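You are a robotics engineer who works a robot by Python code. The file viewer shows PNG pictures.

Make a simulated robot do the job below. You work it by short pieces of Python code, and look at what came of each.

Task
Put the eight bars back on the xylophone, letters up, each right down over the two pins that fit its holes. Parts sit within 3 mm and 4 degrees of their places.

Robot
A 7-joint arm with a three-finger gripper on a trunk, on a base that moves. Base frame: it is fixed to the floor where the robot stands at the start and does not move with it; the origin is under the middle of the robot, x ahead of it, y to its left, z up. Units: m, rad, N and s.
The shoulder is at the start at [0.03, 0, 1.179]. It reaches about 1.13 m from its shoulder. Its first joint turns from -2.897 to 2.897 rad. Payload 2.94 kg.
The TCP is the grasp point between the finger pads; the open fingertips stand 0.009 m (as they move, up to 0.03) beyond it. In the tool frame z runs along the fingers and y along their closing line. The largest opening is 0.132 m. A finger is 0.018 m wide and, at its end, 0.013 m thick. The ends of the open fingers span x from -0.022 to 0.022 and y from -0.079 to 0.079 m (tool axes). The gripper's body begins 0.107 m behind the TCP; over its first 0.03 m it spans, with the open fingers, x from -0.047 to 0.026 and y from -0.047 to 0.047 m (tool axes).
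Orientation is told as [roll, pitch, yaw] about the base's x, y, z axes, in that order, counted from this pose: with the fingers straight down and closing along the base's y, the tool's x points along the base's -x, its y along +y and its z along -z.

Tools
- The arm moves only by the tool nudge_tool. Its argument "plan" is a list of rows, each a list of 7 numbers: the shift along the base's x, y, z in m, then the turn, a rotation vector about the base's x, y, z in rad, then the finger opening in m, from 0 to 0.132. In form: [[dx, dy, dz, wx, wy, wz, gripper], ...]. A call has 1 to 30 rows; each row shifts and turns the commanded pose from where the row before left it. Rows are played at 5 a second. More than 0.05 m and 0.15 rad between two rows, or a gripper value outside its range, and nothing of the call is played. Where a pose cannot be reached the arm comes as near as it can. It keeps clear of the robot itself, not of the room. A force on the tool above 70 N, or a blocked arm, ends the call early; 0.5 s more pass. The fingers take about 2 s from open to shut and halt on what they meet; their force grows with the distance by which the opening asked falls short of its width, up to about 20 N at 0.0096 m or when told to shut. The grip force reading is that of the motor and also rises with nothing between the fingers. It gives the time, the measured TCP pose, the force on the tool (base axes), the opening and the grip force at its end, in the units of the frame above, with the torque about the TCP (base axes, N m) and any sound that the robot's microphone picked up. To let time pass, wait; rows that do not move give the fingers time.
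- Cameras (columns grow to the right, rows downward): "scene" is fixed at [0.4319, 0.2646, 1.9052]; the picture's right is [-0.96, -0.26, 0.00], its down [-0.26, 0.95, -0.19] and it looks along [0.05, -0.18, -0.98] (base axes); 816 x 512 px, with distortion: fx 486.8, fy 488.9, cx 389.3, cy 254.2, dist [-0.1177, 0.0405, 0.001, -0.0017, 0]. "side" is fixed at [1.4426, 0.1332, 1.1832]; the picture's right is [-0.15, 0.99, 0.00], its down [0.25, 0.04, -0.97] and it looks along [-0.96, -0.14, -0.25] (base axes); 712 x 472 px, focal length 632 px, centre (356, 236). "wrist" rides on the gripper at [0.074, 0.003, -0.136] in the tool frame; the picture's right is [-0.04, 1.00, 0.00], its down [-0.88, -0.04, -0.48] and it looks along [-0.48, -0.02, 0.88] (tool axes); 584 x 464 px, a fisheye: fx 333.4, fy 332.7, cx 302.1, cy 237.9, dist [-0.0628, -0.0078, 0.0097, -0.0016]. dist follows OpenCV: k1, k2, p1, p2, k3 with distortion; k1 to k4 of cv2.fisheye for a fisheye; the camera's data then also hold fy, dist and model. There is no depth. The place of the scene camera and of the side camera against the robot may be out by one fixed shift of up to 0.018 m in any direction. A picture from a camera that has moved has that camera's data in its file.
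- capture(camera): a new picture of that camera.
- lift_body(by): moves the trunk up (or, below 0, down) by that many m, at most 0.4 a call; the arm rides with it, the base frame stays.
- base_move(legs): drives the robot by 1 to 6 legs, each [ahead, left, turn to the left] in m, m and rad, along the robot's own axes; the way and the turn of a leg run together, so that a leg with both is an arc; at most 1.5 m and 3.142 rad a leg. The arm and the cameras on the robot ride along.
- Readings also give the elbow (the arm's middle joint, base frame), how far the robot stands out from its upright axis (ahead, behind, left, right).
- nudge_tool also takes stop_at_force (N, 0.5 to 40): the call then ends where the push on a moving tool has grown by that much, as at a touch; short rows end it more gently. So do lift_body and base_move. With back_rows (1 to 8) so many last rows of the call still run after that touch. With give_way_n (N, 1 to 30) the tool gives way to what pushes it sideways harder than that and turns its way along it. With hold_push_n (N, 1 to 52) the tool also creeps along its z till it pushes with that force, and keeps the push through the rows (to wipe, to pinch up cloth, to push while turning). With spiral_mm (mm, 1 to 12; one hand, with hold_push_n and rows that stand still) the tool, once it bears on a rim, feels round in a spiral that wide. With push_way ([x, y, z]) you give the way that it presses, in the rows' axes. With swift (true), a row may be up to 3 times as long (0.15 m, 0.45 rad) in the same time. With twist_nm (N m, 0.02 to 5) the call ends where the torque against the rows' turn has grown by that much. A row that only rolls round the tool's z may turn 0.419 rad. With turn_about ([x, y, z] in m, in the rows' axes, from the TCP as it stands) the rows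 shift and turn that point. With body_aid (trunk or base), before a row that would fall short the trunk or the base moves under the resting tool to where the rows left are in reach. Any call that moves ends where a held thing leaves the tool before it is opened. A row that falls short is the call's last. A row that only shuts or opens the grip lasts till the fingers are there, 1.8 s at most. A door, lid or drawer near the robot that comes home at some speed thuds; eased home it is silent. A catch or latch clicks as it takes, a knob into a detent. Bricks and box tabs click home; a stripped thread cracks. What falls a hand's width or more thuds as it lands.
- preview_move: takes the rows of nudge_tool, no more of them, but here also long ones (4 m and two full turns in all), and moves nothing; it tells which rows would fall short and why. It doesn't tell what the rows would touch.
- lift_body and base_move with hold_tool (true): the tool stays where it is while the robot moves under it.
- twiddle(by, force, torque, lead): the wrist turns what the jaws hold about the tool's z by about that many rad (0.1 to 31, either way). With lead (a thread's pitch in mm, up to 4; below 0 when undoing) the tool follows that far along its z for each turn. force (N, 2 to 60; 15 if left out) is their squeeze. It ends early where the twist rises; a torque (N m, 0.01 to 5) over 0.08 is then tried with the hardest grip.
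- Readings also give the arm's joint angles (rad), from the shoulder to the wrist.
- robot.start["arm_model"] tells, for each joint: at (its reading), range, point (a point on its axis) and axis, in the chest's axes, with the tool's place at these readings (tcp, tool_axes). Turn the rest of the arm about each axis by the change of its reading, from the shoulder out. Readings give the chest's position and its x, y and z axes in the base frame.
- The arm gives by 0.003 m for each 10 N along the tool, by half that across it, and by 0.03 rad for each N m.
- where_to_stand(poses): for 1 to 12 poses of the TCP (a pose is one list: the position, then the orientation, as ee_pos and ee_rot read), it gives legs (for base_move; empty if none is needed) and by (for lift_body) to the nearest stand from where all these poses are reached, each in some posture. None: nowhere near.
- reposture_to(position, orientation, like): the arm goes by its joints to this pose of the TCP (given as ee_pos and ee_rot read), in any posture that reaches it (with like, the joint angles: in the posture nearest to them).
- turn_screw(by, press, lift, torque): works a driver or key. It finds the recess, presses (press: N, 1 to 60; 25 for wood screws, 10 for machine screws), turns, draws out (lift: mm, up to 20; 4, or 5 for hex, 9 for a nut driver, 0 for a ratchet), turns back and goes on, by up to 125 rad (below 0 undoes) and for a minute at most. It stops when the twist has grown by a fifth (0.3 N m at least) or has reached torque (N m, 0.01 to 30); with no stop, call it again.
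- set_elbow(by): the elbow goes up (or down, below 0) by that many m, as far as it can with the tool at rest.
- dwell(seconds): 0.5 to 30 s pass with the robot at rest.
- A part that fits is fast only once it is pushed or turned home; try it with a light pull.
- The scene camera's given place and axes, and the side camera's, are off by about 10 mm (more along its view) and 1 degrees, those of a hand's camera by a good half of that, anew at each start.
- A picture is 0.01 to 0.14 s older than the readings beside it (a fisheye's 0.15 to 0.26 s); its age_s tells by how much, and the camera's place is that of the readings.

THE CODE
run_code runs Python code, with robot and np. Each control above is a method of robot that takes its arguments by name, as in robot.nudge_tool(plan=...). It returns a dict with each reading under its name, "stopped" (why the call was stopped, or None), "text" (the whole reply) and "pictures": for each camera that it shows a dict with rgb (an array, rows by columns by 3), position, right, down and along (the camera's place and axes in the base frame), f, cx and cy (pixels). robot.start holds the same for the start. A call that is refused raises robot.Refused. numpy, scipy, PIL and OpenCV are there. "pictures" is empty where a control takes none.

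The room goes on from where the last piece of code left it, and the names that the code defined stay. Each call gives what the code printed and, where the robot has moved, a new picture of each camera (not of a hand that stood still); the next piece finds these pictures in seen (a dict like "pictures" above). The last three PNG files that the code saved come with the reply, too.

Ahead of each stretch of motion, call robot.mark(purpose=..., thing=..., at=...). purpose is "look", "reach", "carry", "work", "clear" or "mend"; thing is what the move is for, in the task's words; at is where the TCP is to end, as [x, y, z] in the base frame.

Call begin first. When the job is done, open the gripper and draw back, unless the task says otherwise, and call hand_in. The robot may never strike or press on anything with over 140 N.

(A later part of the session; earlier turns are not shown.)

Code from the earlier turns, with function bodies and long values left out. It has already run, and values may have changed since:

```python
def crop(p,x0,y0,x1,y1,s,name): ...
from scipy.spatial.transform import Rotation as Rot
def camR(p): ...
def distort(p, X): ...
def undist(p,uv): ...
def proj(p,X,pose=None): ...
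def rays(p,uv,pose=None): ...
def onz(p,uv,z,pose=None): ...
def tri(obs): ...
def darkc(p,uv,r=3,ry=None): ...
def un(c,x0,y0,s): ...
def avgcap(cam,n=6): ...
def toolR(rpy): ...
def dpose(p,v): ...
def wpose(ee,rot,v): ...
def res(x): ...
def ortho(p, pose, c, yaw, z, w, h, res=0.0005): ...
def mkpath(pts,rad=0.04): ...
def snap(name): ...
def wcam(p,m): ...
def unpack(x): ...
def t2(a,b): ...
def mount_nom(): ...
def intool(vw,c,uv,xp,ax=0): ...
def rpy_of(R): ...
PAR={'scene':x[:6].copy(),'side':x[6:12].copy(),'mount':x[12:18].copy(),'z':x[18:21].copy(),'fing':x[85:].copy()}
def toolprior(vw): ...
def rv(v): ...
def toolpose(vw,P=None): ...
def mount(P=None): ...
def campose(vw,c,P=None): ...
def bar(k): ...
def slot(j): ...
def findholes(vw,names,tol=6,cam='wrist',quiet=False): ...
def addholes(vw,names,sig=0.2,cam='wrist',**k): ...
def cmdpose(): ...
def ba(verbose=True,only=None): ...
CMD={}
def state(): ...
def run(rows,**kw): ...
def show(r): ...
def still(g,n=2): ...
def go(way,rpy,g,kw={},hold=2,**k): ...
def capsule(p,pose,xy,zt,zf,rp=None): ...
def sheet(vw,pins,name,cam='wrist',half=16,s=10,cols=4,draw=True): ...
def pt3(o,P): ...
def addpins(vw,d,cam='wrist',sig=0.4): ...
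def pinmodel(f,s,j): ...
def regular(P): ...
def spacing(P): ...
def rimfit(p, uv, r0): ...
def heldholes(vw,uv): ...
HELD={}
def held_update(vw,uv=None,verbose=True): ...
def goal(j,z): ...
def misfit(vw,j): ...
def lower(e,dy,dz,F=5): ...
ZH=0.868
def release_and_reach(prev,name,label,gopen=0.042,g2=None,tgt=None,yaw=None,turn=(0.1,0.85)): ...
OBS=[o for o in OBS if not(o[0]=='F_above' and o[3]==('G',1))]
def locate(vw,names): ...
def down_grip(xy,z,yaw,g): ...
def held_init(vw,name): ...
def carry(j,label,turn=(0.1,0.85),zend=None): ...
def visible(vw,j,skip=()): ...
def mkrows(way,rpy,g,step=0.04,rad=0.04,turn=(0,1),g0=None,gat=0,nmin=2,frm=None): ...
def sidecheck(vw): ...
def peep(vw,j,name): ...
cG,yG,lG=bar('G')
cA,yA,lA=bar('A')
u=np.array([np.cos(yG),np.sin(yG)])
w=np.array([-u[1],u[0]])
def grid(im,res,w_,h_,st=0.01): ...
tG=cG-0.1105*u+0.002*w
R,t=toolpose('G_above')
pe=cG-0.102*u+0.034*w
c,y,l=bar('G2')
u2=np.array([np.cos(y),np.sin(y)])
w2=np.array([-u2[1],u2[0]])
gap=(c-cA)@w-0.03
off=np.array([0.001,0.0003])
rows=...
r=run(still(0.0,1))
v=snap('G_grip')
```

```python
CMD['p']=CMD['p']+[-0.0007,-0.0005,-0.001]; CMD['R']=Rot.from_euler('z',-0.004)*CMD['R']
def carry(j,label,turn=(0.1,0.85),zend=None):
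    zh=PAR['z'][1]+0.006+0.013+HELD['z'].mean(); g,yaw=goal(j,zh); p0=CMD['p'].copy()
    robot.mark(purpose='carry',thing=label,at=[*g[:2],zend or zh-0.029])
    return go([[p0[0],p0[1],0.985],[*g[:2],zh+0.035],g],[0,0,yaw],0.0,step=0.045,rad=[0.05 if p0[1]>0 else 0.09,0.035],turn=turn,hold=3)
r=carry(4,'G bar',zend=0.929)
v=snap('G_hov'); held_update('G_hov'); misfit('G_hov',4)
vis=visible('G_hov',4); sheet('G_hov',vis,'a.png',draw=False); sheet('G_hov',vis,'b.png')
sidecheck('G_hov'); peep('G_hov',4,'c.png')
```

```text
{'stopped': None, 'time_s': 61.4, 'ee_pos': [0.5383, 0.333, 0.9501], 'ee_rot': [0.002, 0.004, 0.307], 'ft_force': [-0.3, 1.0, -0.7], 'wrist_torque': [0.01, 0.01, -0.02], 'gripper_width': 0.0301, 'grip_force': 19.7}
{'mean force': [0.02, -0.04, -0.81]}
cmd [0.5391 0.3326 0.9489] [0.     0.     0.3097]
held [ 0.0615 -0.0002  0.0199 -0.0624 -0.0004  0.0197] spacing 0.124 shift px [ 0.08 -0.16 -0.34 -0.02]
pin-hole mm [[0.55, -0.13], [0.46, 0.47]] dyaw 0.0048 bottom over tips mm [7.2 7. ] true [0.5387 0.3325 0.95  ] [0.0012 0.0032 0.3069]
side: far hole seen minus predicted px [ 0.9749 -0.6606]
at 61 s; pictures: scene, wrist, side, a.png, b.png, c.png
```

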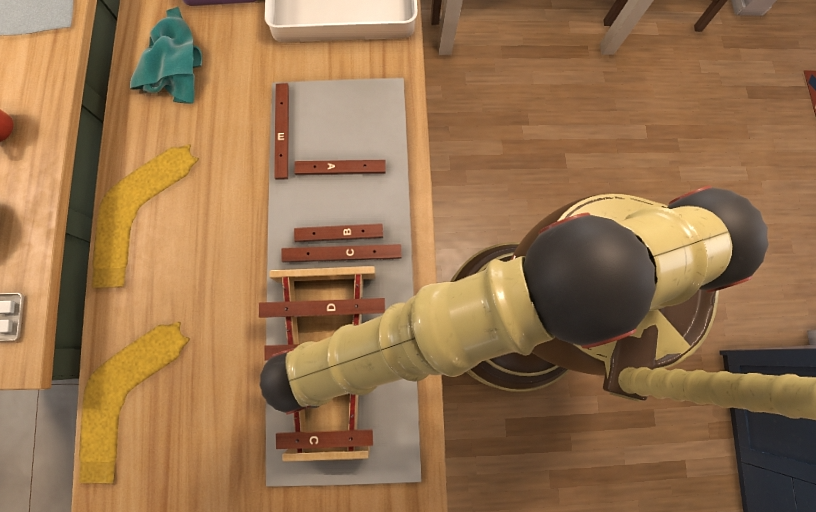

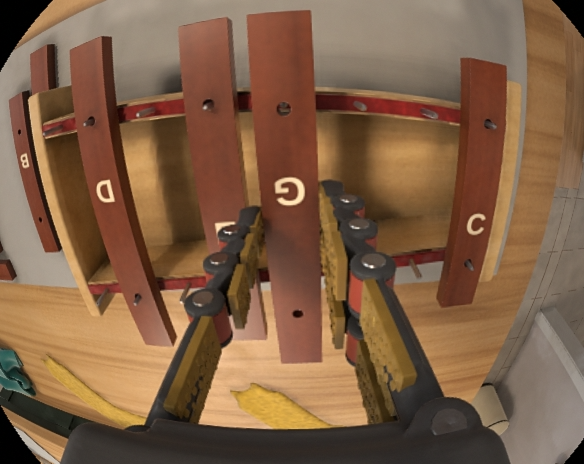

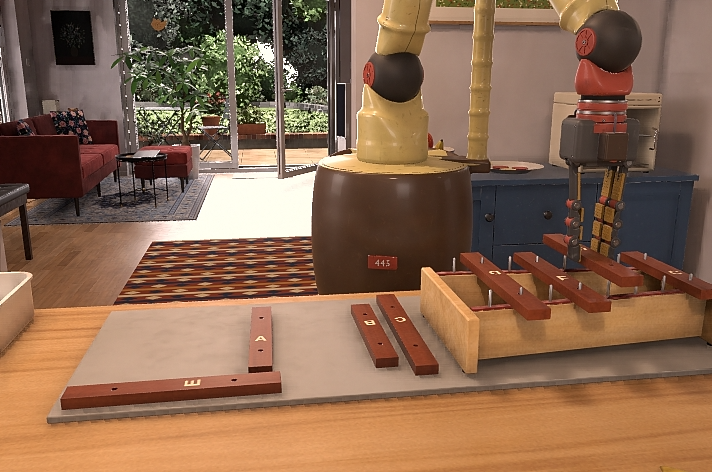

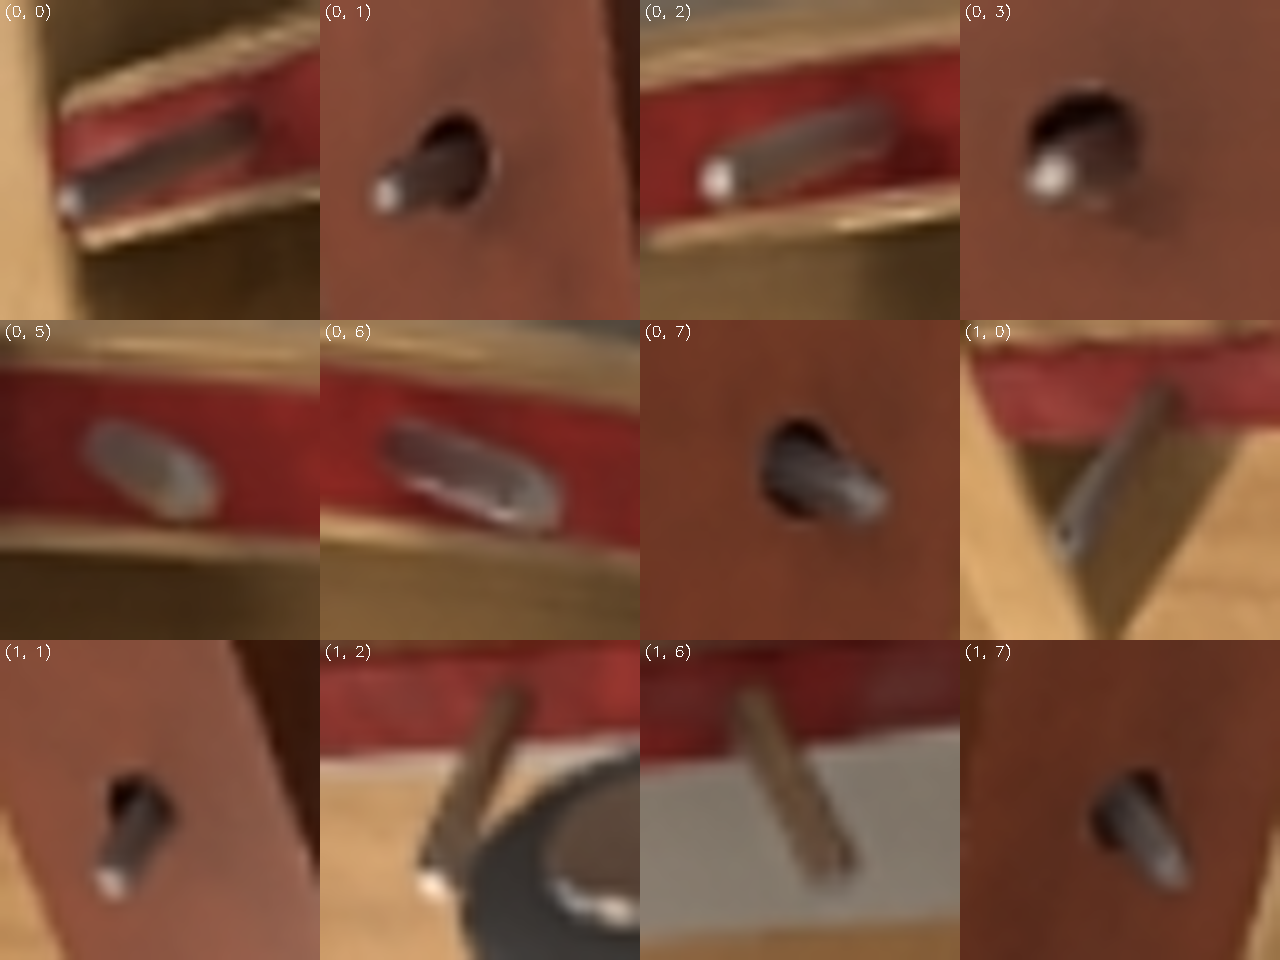

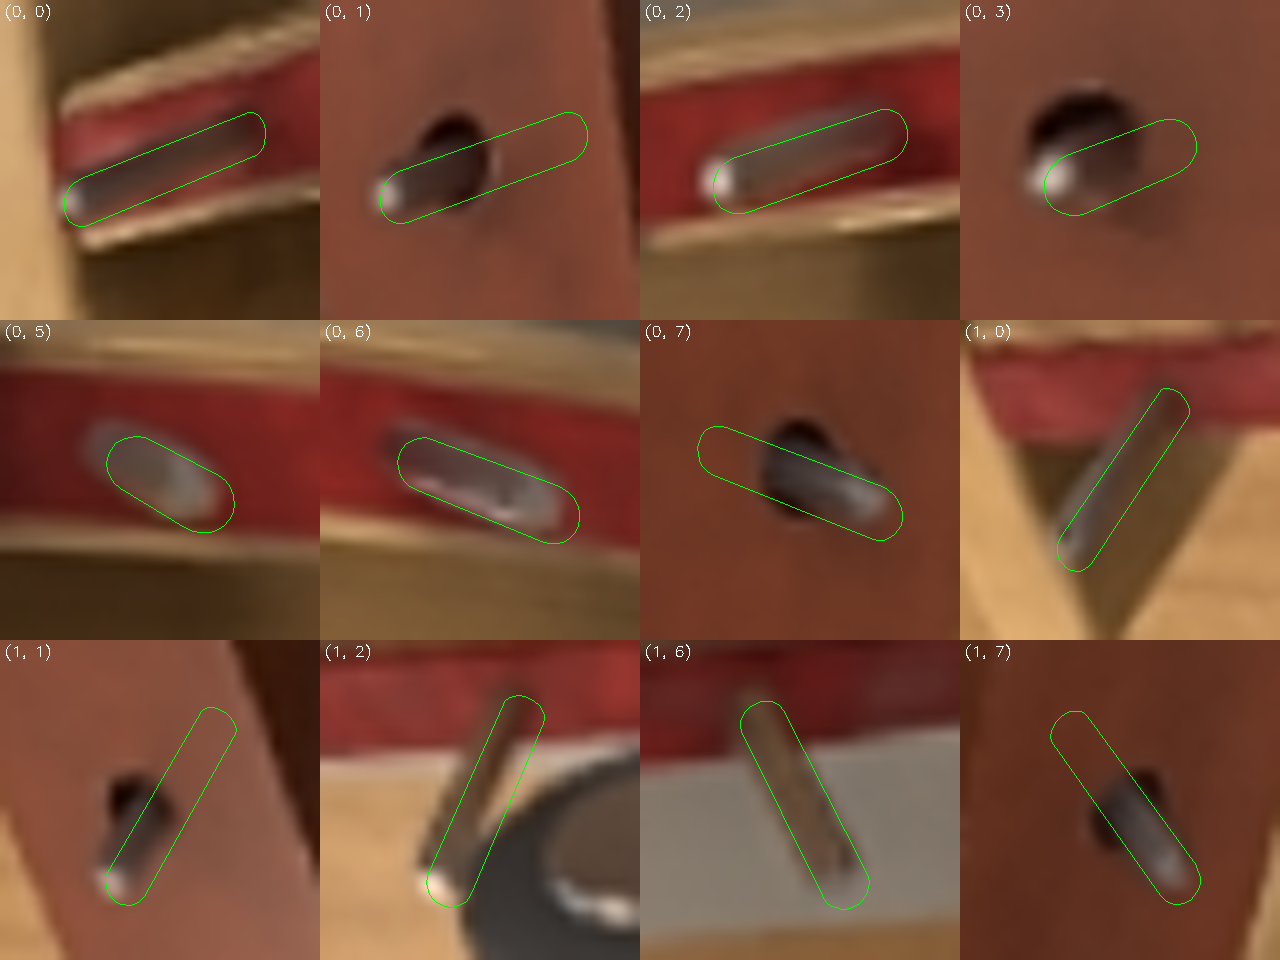

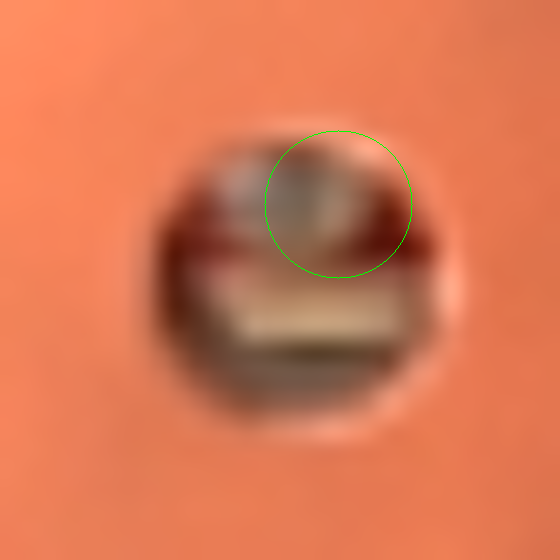

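```python
addpins('G_hov',{(0,0):((80,196),(240,130)),(0,1):((394,188),None),(0,2):((727,176),(868,127)),(0,3):((1057,175),None),(0,5):((187,490),(114,449)),(0,6):((531,501),(406,449)),(0,7):((863,498),None),(1,0):((1070,541),(1162,398)),(1,1):((117,874),None),(1,2):((441,873),(512,704)),(1,6):((831,868),(752,708)),(1,7):((1167,871),None)})
def fitview(vw,j):
    D=ba(False,only={'groups':[(vw,'wrist')],'pars':[('view',vw)]}); print('rms',np.sqrt((D[vw,'wrist']**2).mean()).round(2),PAR['view',vw])
    e,dy=misfit(vw,j); sidecheck(vw); return e,dy
e,dy=fitview('G_hov',4)
e2=(e+[0,0.001])*0.8; print(e2)
assert np.linalg.norm(e2)<0.0015 and abs(dy)<0.012
r=lower(e2,dy,toolpose('G_hov')[1][2]-0.9293,F=4)
v=snap('G_set'); misfit('G_set',4)
crop(v['side'],530,200,670,320,7,'a.png')
crop(v['wrist'],190,60,410,350,4,'b.png')
```

```text
rms 0.21 [ 0.0006 -0.0005 -0.0006  0.0004  0.0011  0.0002]
pin-hole mm [[0.2, -1.24], [0.09, -0.57]] dyaw 0.0054 bottom over tips mm [7.4 7.3] true [0.539  0.3336 0.9502] [0.0017 0.0026 0.3063]
side: far hole seen minus predicted px [ 0.075  -0.5819]
[0.0001 0.0001]
{'stopped': None, 'time_s': 62.9, 'ee_pos': [0.5395, 0.3331, 0.9283], 'ee_rot': [0.002, 0.005, 0.315], 'ft_force': [-0.5, 0.2, -1.3], 'wrist_torque': [0.0, -0.03, -0.03], 'gripper_width': 0.0301, 'grip_force': 19.9}
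cmd [0.5392 0.3327 0.928 ] [0.     0.     0.3151]
pin-hole mm [[-0.83, -0.58], [-0.61, -0.95]] dyaw -0.0034 bottom over tips mm [-14.  -14.5] true [0.54   0.3335 0.9286] [0.001  0.0054 0.3151]
at 63 s; pictures: scene, wrist, side, a.png, b.png
```

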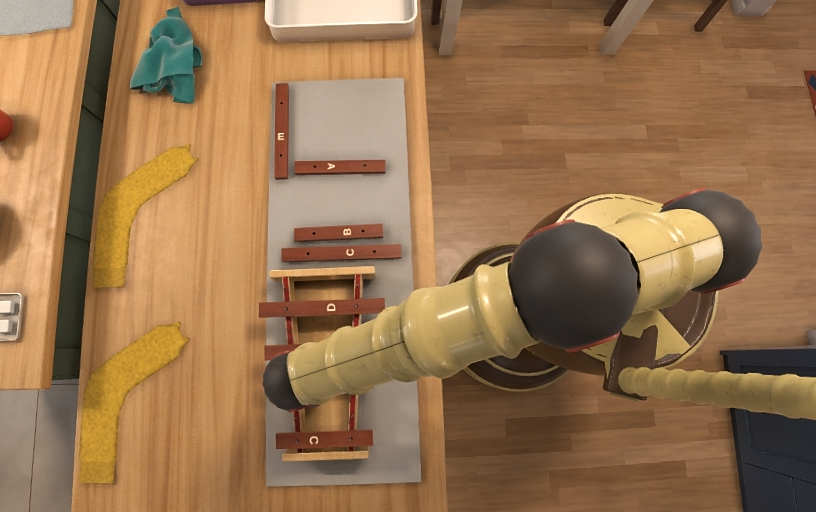

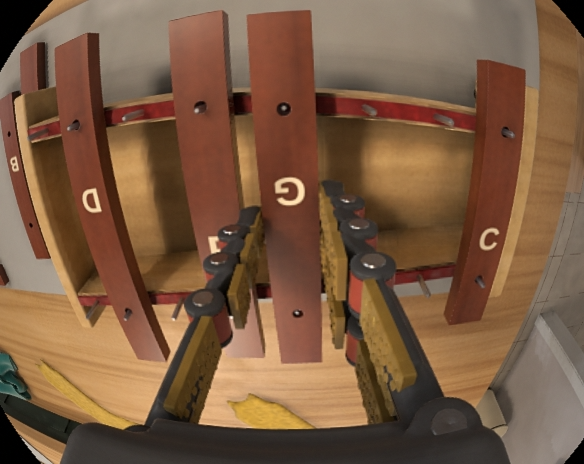

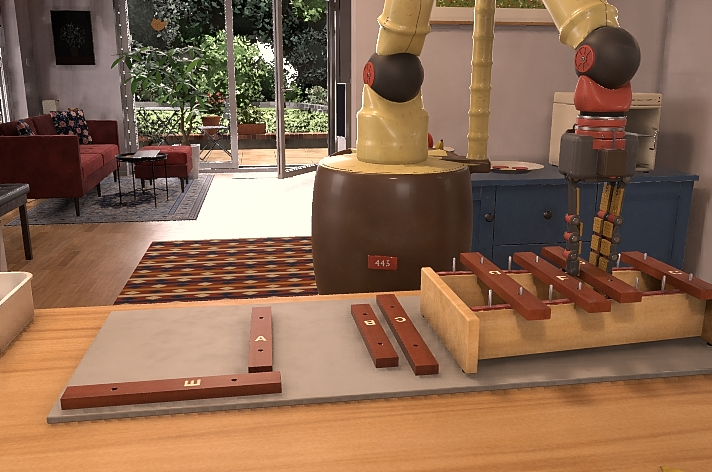

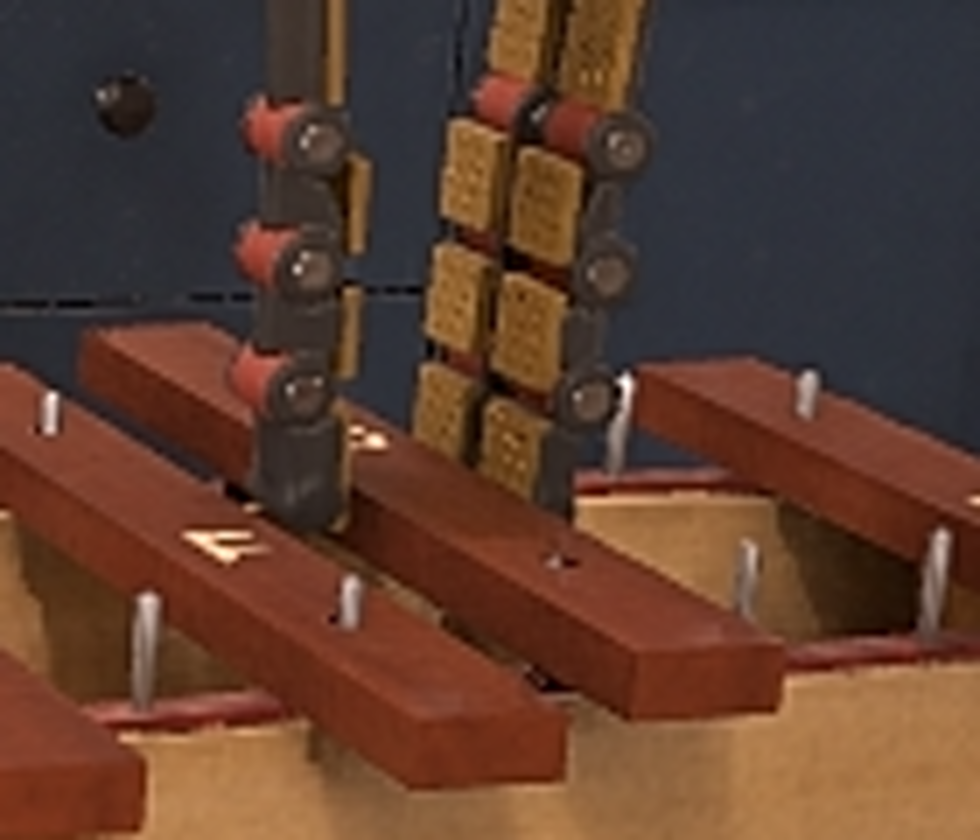

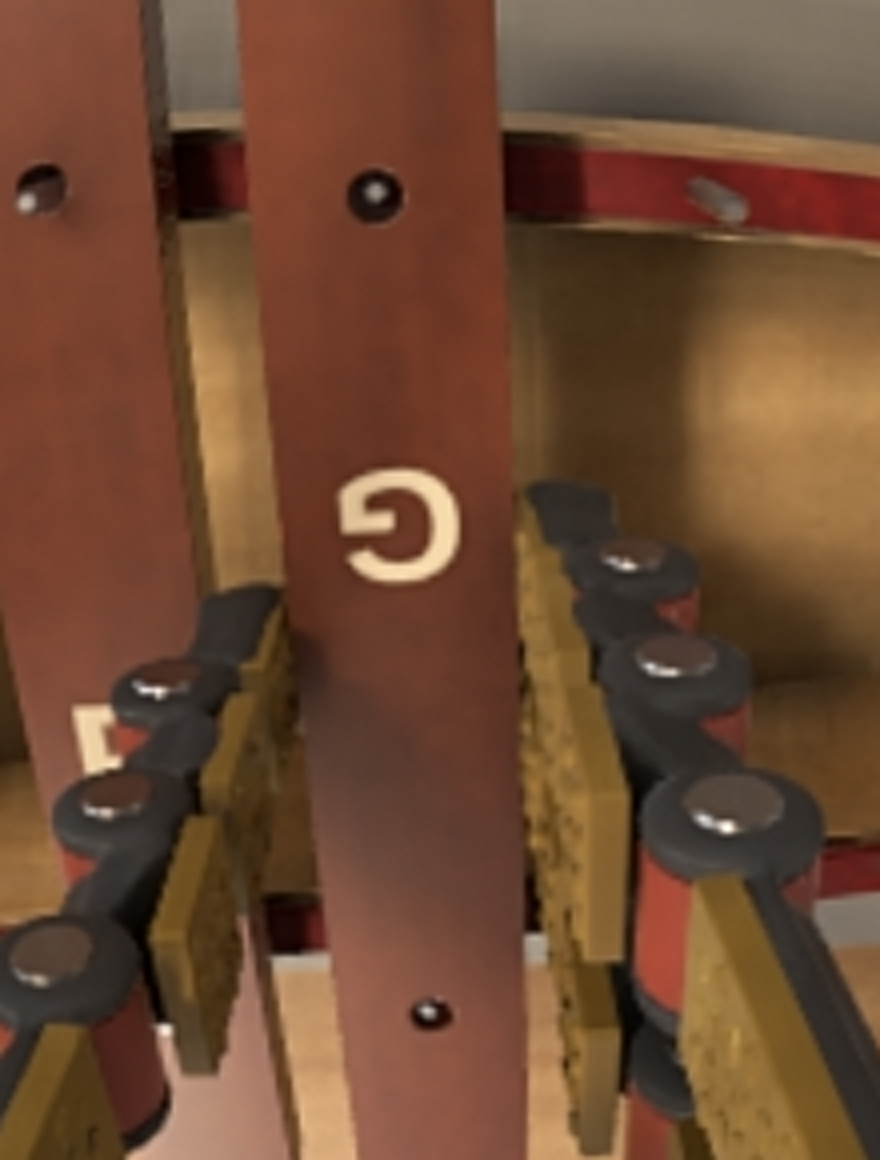

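```python
def letgo(label,g=0.034):
    robot.mark(purpose='clear',thing=label,at=list(CMD['p'])); return run(still(g,1))
r=letgo('G bar')
v=snap('G_rel')
crop(v['side'],530,200,670,320,7,'a.png')
```

```text
{'stopped': None, 'time_s': 63.9, 'ee_pos': [0.5398, 0.3329, 0.9285], 'ee_rot': [0.002, 0.005, 0.315], 'ft_force': [0.3, -0.5, 0.0], 'wrist_torque': [0.02, 0.0, -0.01], 'gripper_width': 0.0346, 'grip_force': 0.1}
{'mean force': [-0.25, 0.37, -0.62]}
cmd [0.5392 0.3327 0.928 ] [0.     0.     0.3151]
at 64 s; pictures: scene, wrist, side, a.png
```

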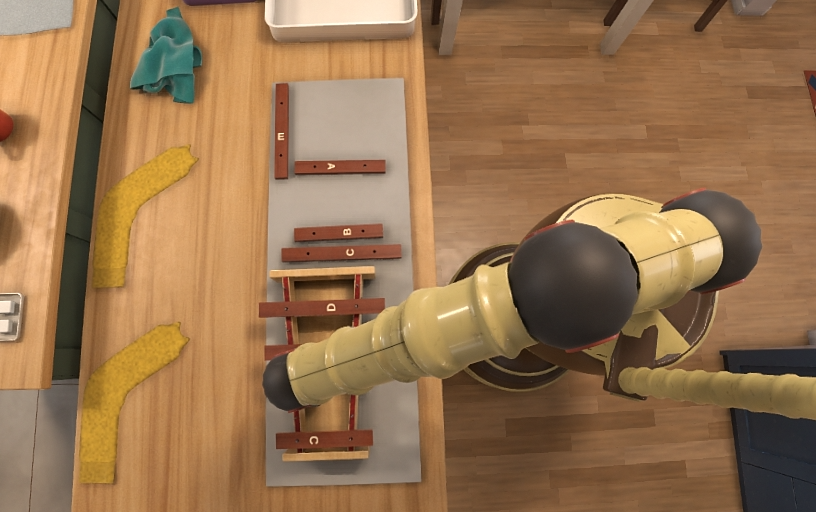

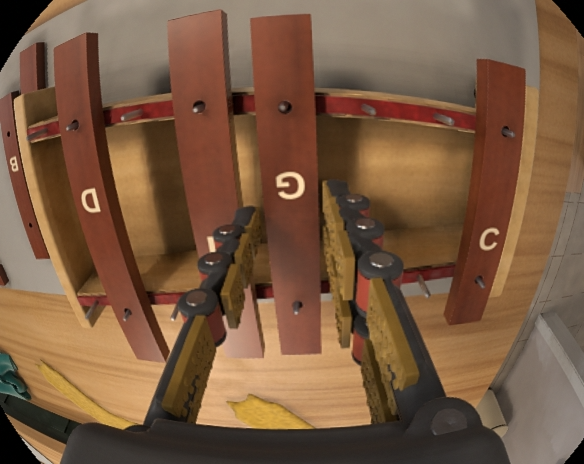

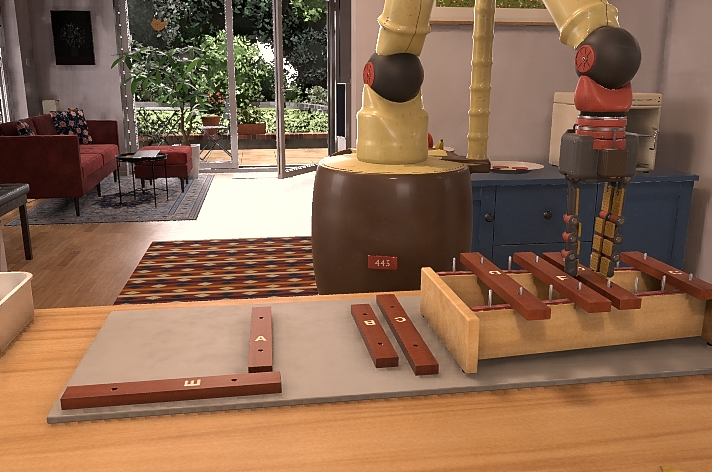

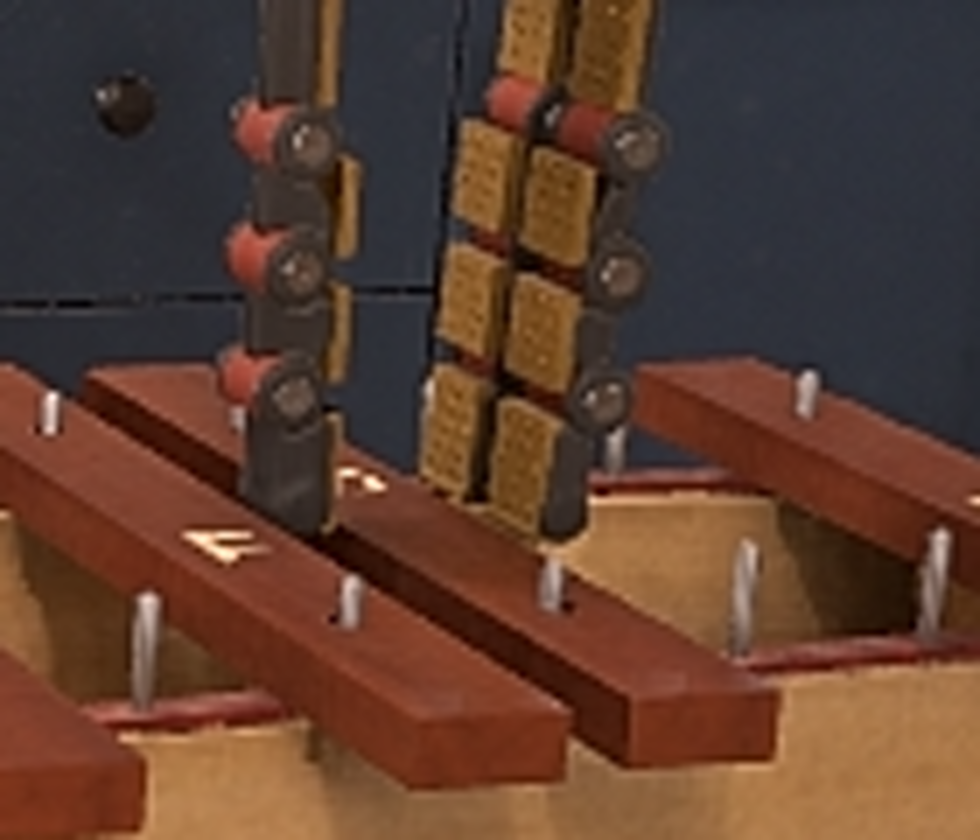

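```python
def reach(name,label,g2=0.044,tgt=None,yaw=None,turn=(0.1,0.85)):
    p0=CMD['p'].copy(); c,y,_=bar(name); y=y if yaw is None else yaw; c=c if tgt is None else tgt
    robot.mark(purpose='reach',thing=label,at=[*c,0.843])
    return go([[p0[0],p0[1],0.985],[*c,0.975],[*c,ZH]],[0,0,y],g2,g0=0.034,gat=0.03,step=0.045,rad=[0.04,0.07],turn=turn)
c,y,_=bar('A')
r=reach('A','A bar',tgt=c+[0.0004,0.0005])
v=snap('A_above'); locate('A_above','ABCE'); print(bar('A'))
```

```text
{'stopped': None, 'time_s': 68.6, 'ee_pos': [0.6458, -0.1215, 0.8699], 'ee_rot': [0.003, 0.006, 0.279], 'ft_force': [-0.4, 0.1, 1.1], 'wrist_torque': [-0.03, 0.03, 0.02], 'gripper_width': 0.0437, 'grip_force': 0.1}
{'mean force': [0.21, -0.25, 0.03]}
cmd [ 0.6463 -0.1214  0.868 ] [0.     0.     0.2832]
{'A0': [-0.0, 0.1], 'A1': [-0.1, -0.2], 'B0': [-0.1, -0.1], 'B1': [0.1, 0.1], 'C0': [0.1, -0.0], 'C1': [-0.0, 0.1], 'E0': [-0.0, 0.1], 'E1': [-0.1, 0.0]}
true [ 0.6456 -0.1233  0.8697] [0.0032 0.0061 0.2803] [ 0.0001 -0.0002 -0.0001 -0.0004 -0.002   0.0002]
(array([ 0.6459, -0.1219]), np.float64(0.2832489451761084), np.float64(0.11756121990253826))
at 69 s; pictures: scene, wrist, side
```

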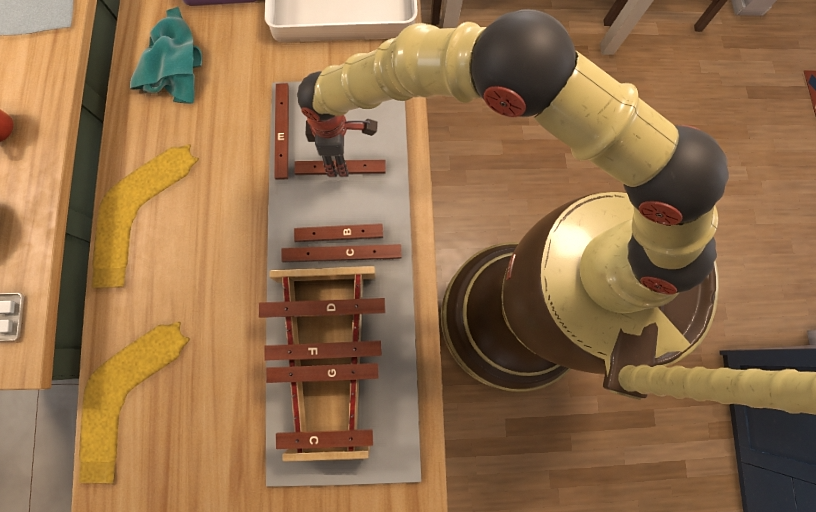

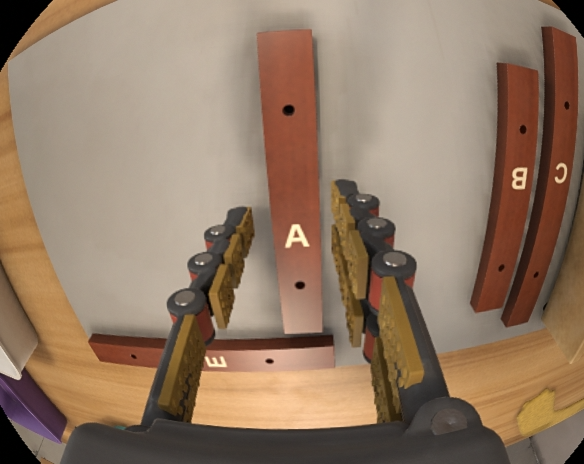

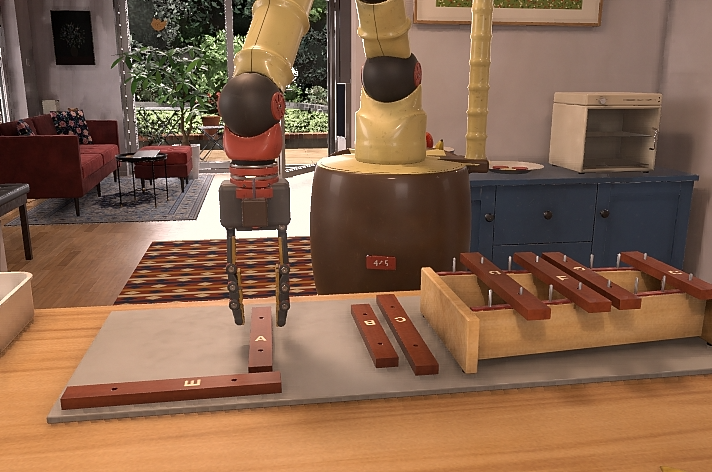

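```python
r=down_grip(c+[0.0004,0.0005],0.8422,y+0.002,0.044)
v=snap('A_grip'); locate('A_grip','BCE'); held_init('A_grip','A')
assert abs(r['gripper_width']-0.03)<0.002
r=carry(5,'A bar',zend=0.929)
v=snap('A_hov'); held_update('A_hov'); misfit('A_hov',5)
vis=visible('A_hov',5); sheet('A_hov',vis,'a.png',draw=False); sheet('A_hov',vis,'b.png')
sidecheck('A_hov'); peep('A_hov',5,'c.png')
```

```text
{'stopped': None, 'time_s': 70.0, 'ee_pos': [0.6449, -0.1211, 0.8434], 'ee_rot': [0.003, 0.006, 0.279], 'ft_force': [-0.1, 0.4, -0.1], 'wrist_torque': [-0.07, 0.0, -0.02], 'gripper_width': 0.0437, 'grip_force': 0.0}
cmd [ 0.6463 -0.1214  0.8422] [0.     0.     0.2852]
{'stopped': None, 'time_s': 71.0, 'ee_pos': [0.645, -0.1212, 0.8439], 'ee_rot': [0.005, 0.006, 0.28], 'ft_force': [-0.3, 0.4, 0.2], 'wrist_torque': [-0.03, -0.01, 0.01], 'gripper_width': 0.0301, 'grip_force': 19.8}
{'mean force': [-0.18, 0.13, 0.0]}
cmd [ 0.6463 -0.1214  0.8422] [0.     0.     0.2852]
{'B0': [0.0, -0.0], 'B1': [-0.0, 0.1], 'C1': [-0.0, -0.0], 'E0': [0.0, 0.1], 'E1': [-0.0, -0.1]}
true [ 0.6461 -0.1214  0.8439] [0.0041 0.0066 0.2803] [-0.0002 -0.0001  0.0004  0.0002  0.0001  0.0002]
held [ 0.0587 -0.0003  0.0217 -0.0587 -0.      0.0209] spacing 0.1174 shift px [-0.23  0.63  0.31  0.18]
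held [ 0.0587 -0.0003  0.0217 -0.0587 -0.      0.0209] spacing 0.1174 shift px [-0.01  0.01  0.    0.  ]
up [ 0.0066  0.0041 -1.    ]
{'stopped': None, 'time_s': 76.2, 'ee_pos': [0.5244, 0.3743, 0.952], 'ee_rot': [0.002, 0.006, 0.305], 'ft_force': [0.2, 0.0, -0.3], 'wrist_torque': [-0.01, 0.0, -0.01], 'gripper_width': 0.0301, 'grip_force': 19.8}
{'mean force': [0.15, 0.03, -1.11]}
cmd [0.5263 0.3737 0.9504] [0.     0.     0.3078]
held [ 0.0587 -0.0002  0.0217 -0.0587 -0.0002  0.0209] spacing 0.1174 shift px [ 0.17 -0.06 -0.33 -0.06]
pin-hole mm [[1.32, -0.92], [1.49, -0.3]] dyaw 0.0046 bottom over tips mm [7.2 7.2] true [0.5251 0.3744 0.9516] [0.0016 0.0065 0.3056]
side: far hole seen minus predicted px [ 0.636  -0.2994]
at 76 s; pictures: scene, wrist, side, a.png, b.png, c.png
```

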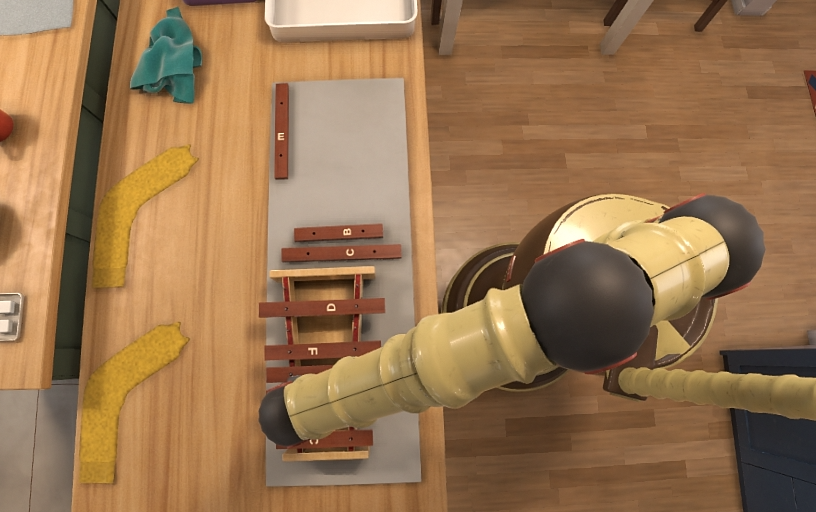

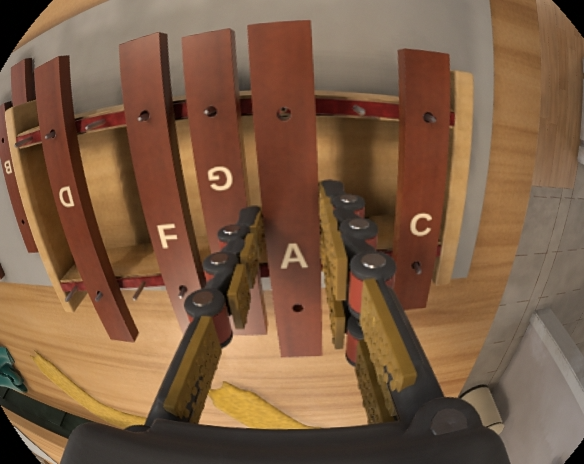

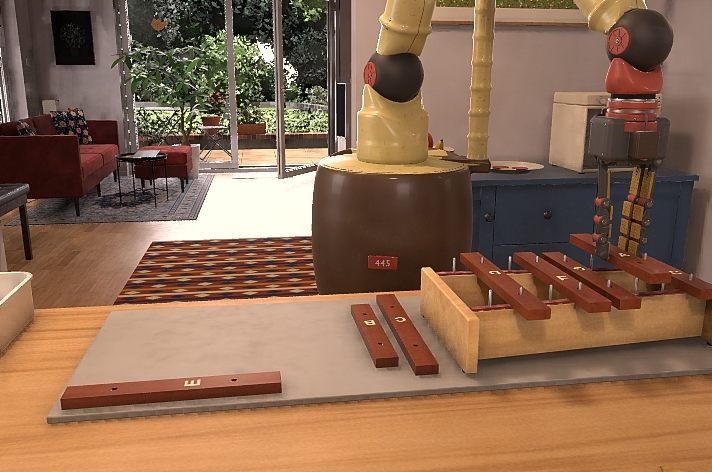

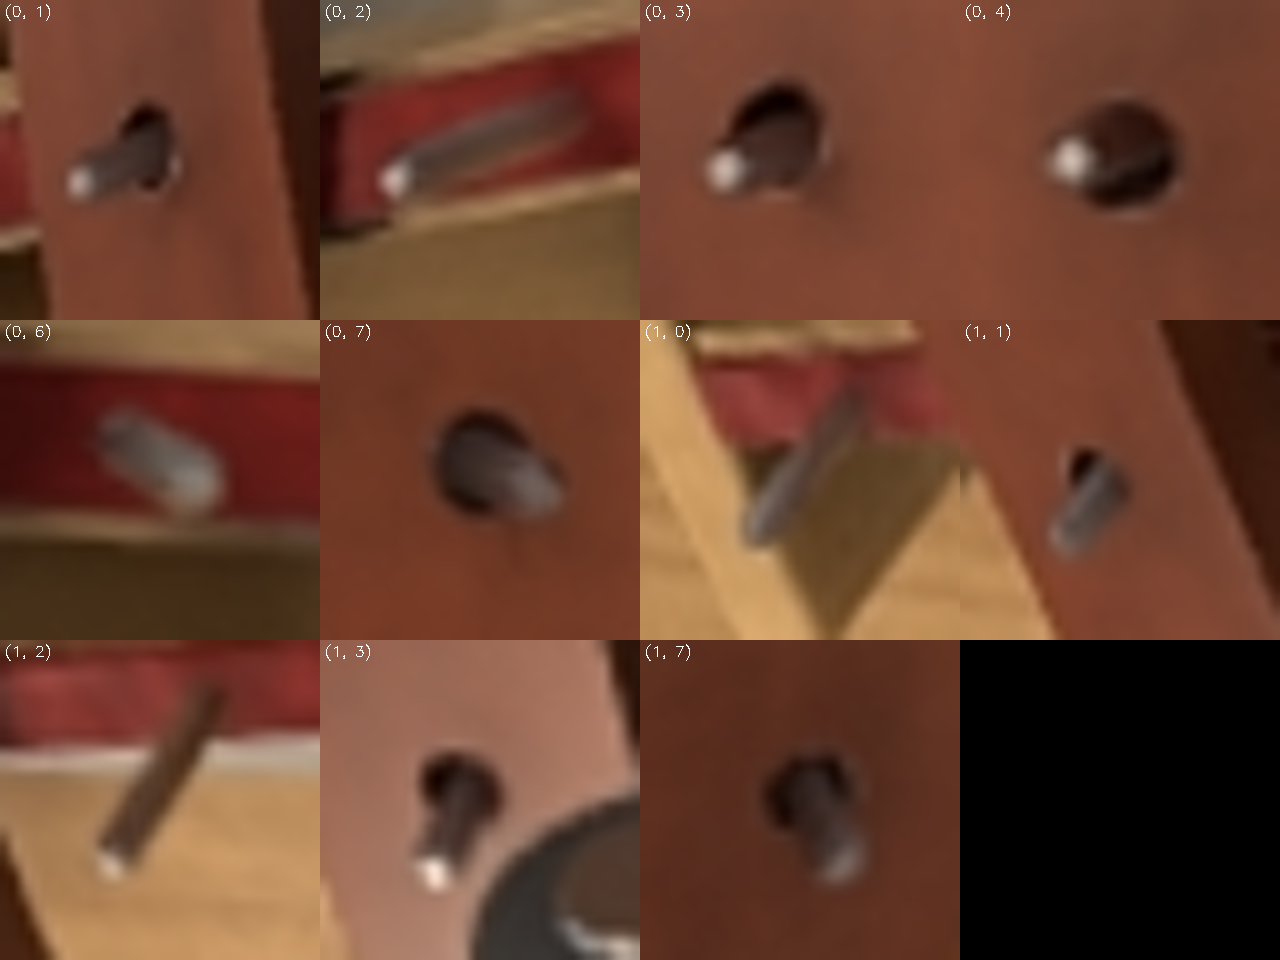

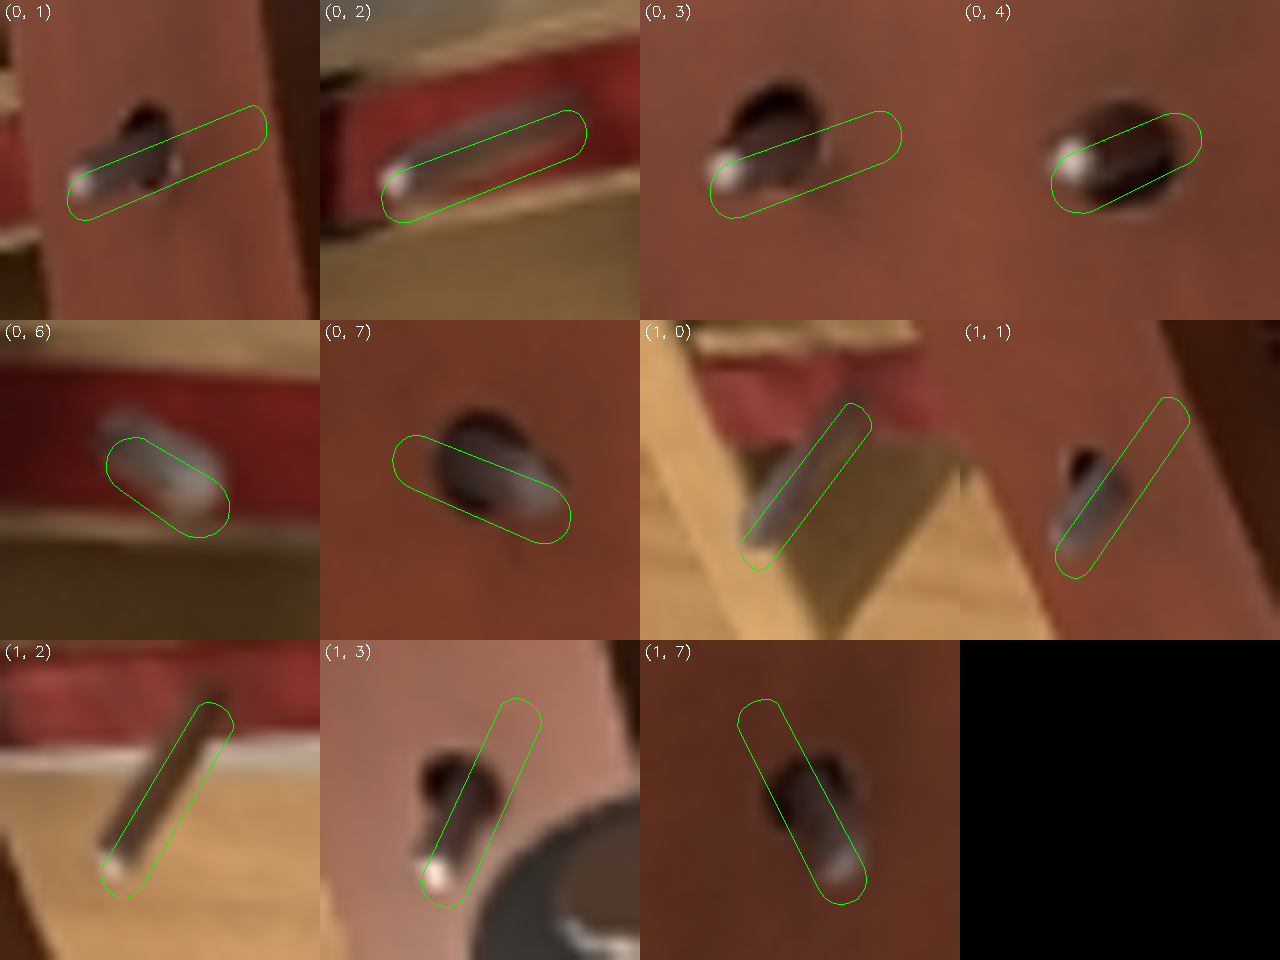

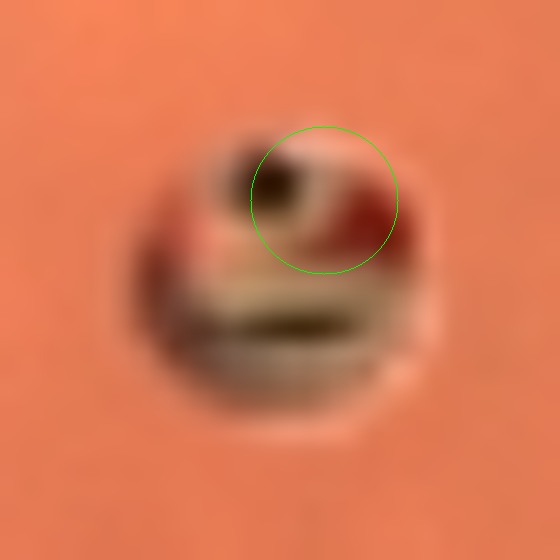

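```python
addpins('A_hov',{(0,1):((87,179),None),(0,2):((404,176),(563,111)),(0,3):((732,167),None),(0,4):((1078,160),None),(0,6):((193,484),(128,440)),(0,7):((535,492),None),(1,0):((760,531),(853,400)),(1,1):((1072,537),None),(1,2):((119,853),(210,699)),(1,3):((440,863),None),(1,7):((837,858),None)})
e,dy=fitview('A_hov',5)
e2=(e+[-0.0003,0.0007])*0.8; print(e2)
assert np.linalg.norm(e2)<0.0018 and abs(dy)<0.012
r=lower(e2,dy*0.8,toolpose('A_hov')[1][2]-0.9291,F=4)
v=snap('A_set'); misfit('A_set',5)
crop(v['side'],560,200,700,320,7,'a.png')
crop(v['wrist'],190,60,410,350,4,'b.png')
```

```text
rms 0.21 [-0.0002 -0.0016  0.0002  0.0011  0.0007  0.0005]
pin-hole mm [[0.19, -1.56], [0.36, -0.96]] dyaw 0.0045 bottom over tips mm [7.6 7.8] true [0.5262 0.3751 0.9521] [0.0009 0.0051 0.3058]
side: far hole seen minus predicted px [-0.1571 -0.16  ]
[-0.     -0.0005]
{'stopped': None, 'time_s': 78.0, 'ee_pos': [0.5265, 0.3736, 0.9276], 'ee_rot': [0.001, 0.006, 0.304], 'ft_force': [-0.3, 0.7, -0.9], 'wrist_torque': [0.0, -0.03, -0.01], 'gripper_width': 0.0301, 'grip_force': 19.6}
cmd [0.5263 0.3733 0.9274] [0.     0.     0.3114]
pin-hole mm [[-0.62, -0.55], [-0.48, 0.17]] dyaw 0.0055 bottom over tips mm [-17.1 -17.1] true [0.527  0.374  0.9273] [0.0009 0.0066 0.3048]
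at 78 s; pictures: scene, wrist, side, a.png, b.png
```

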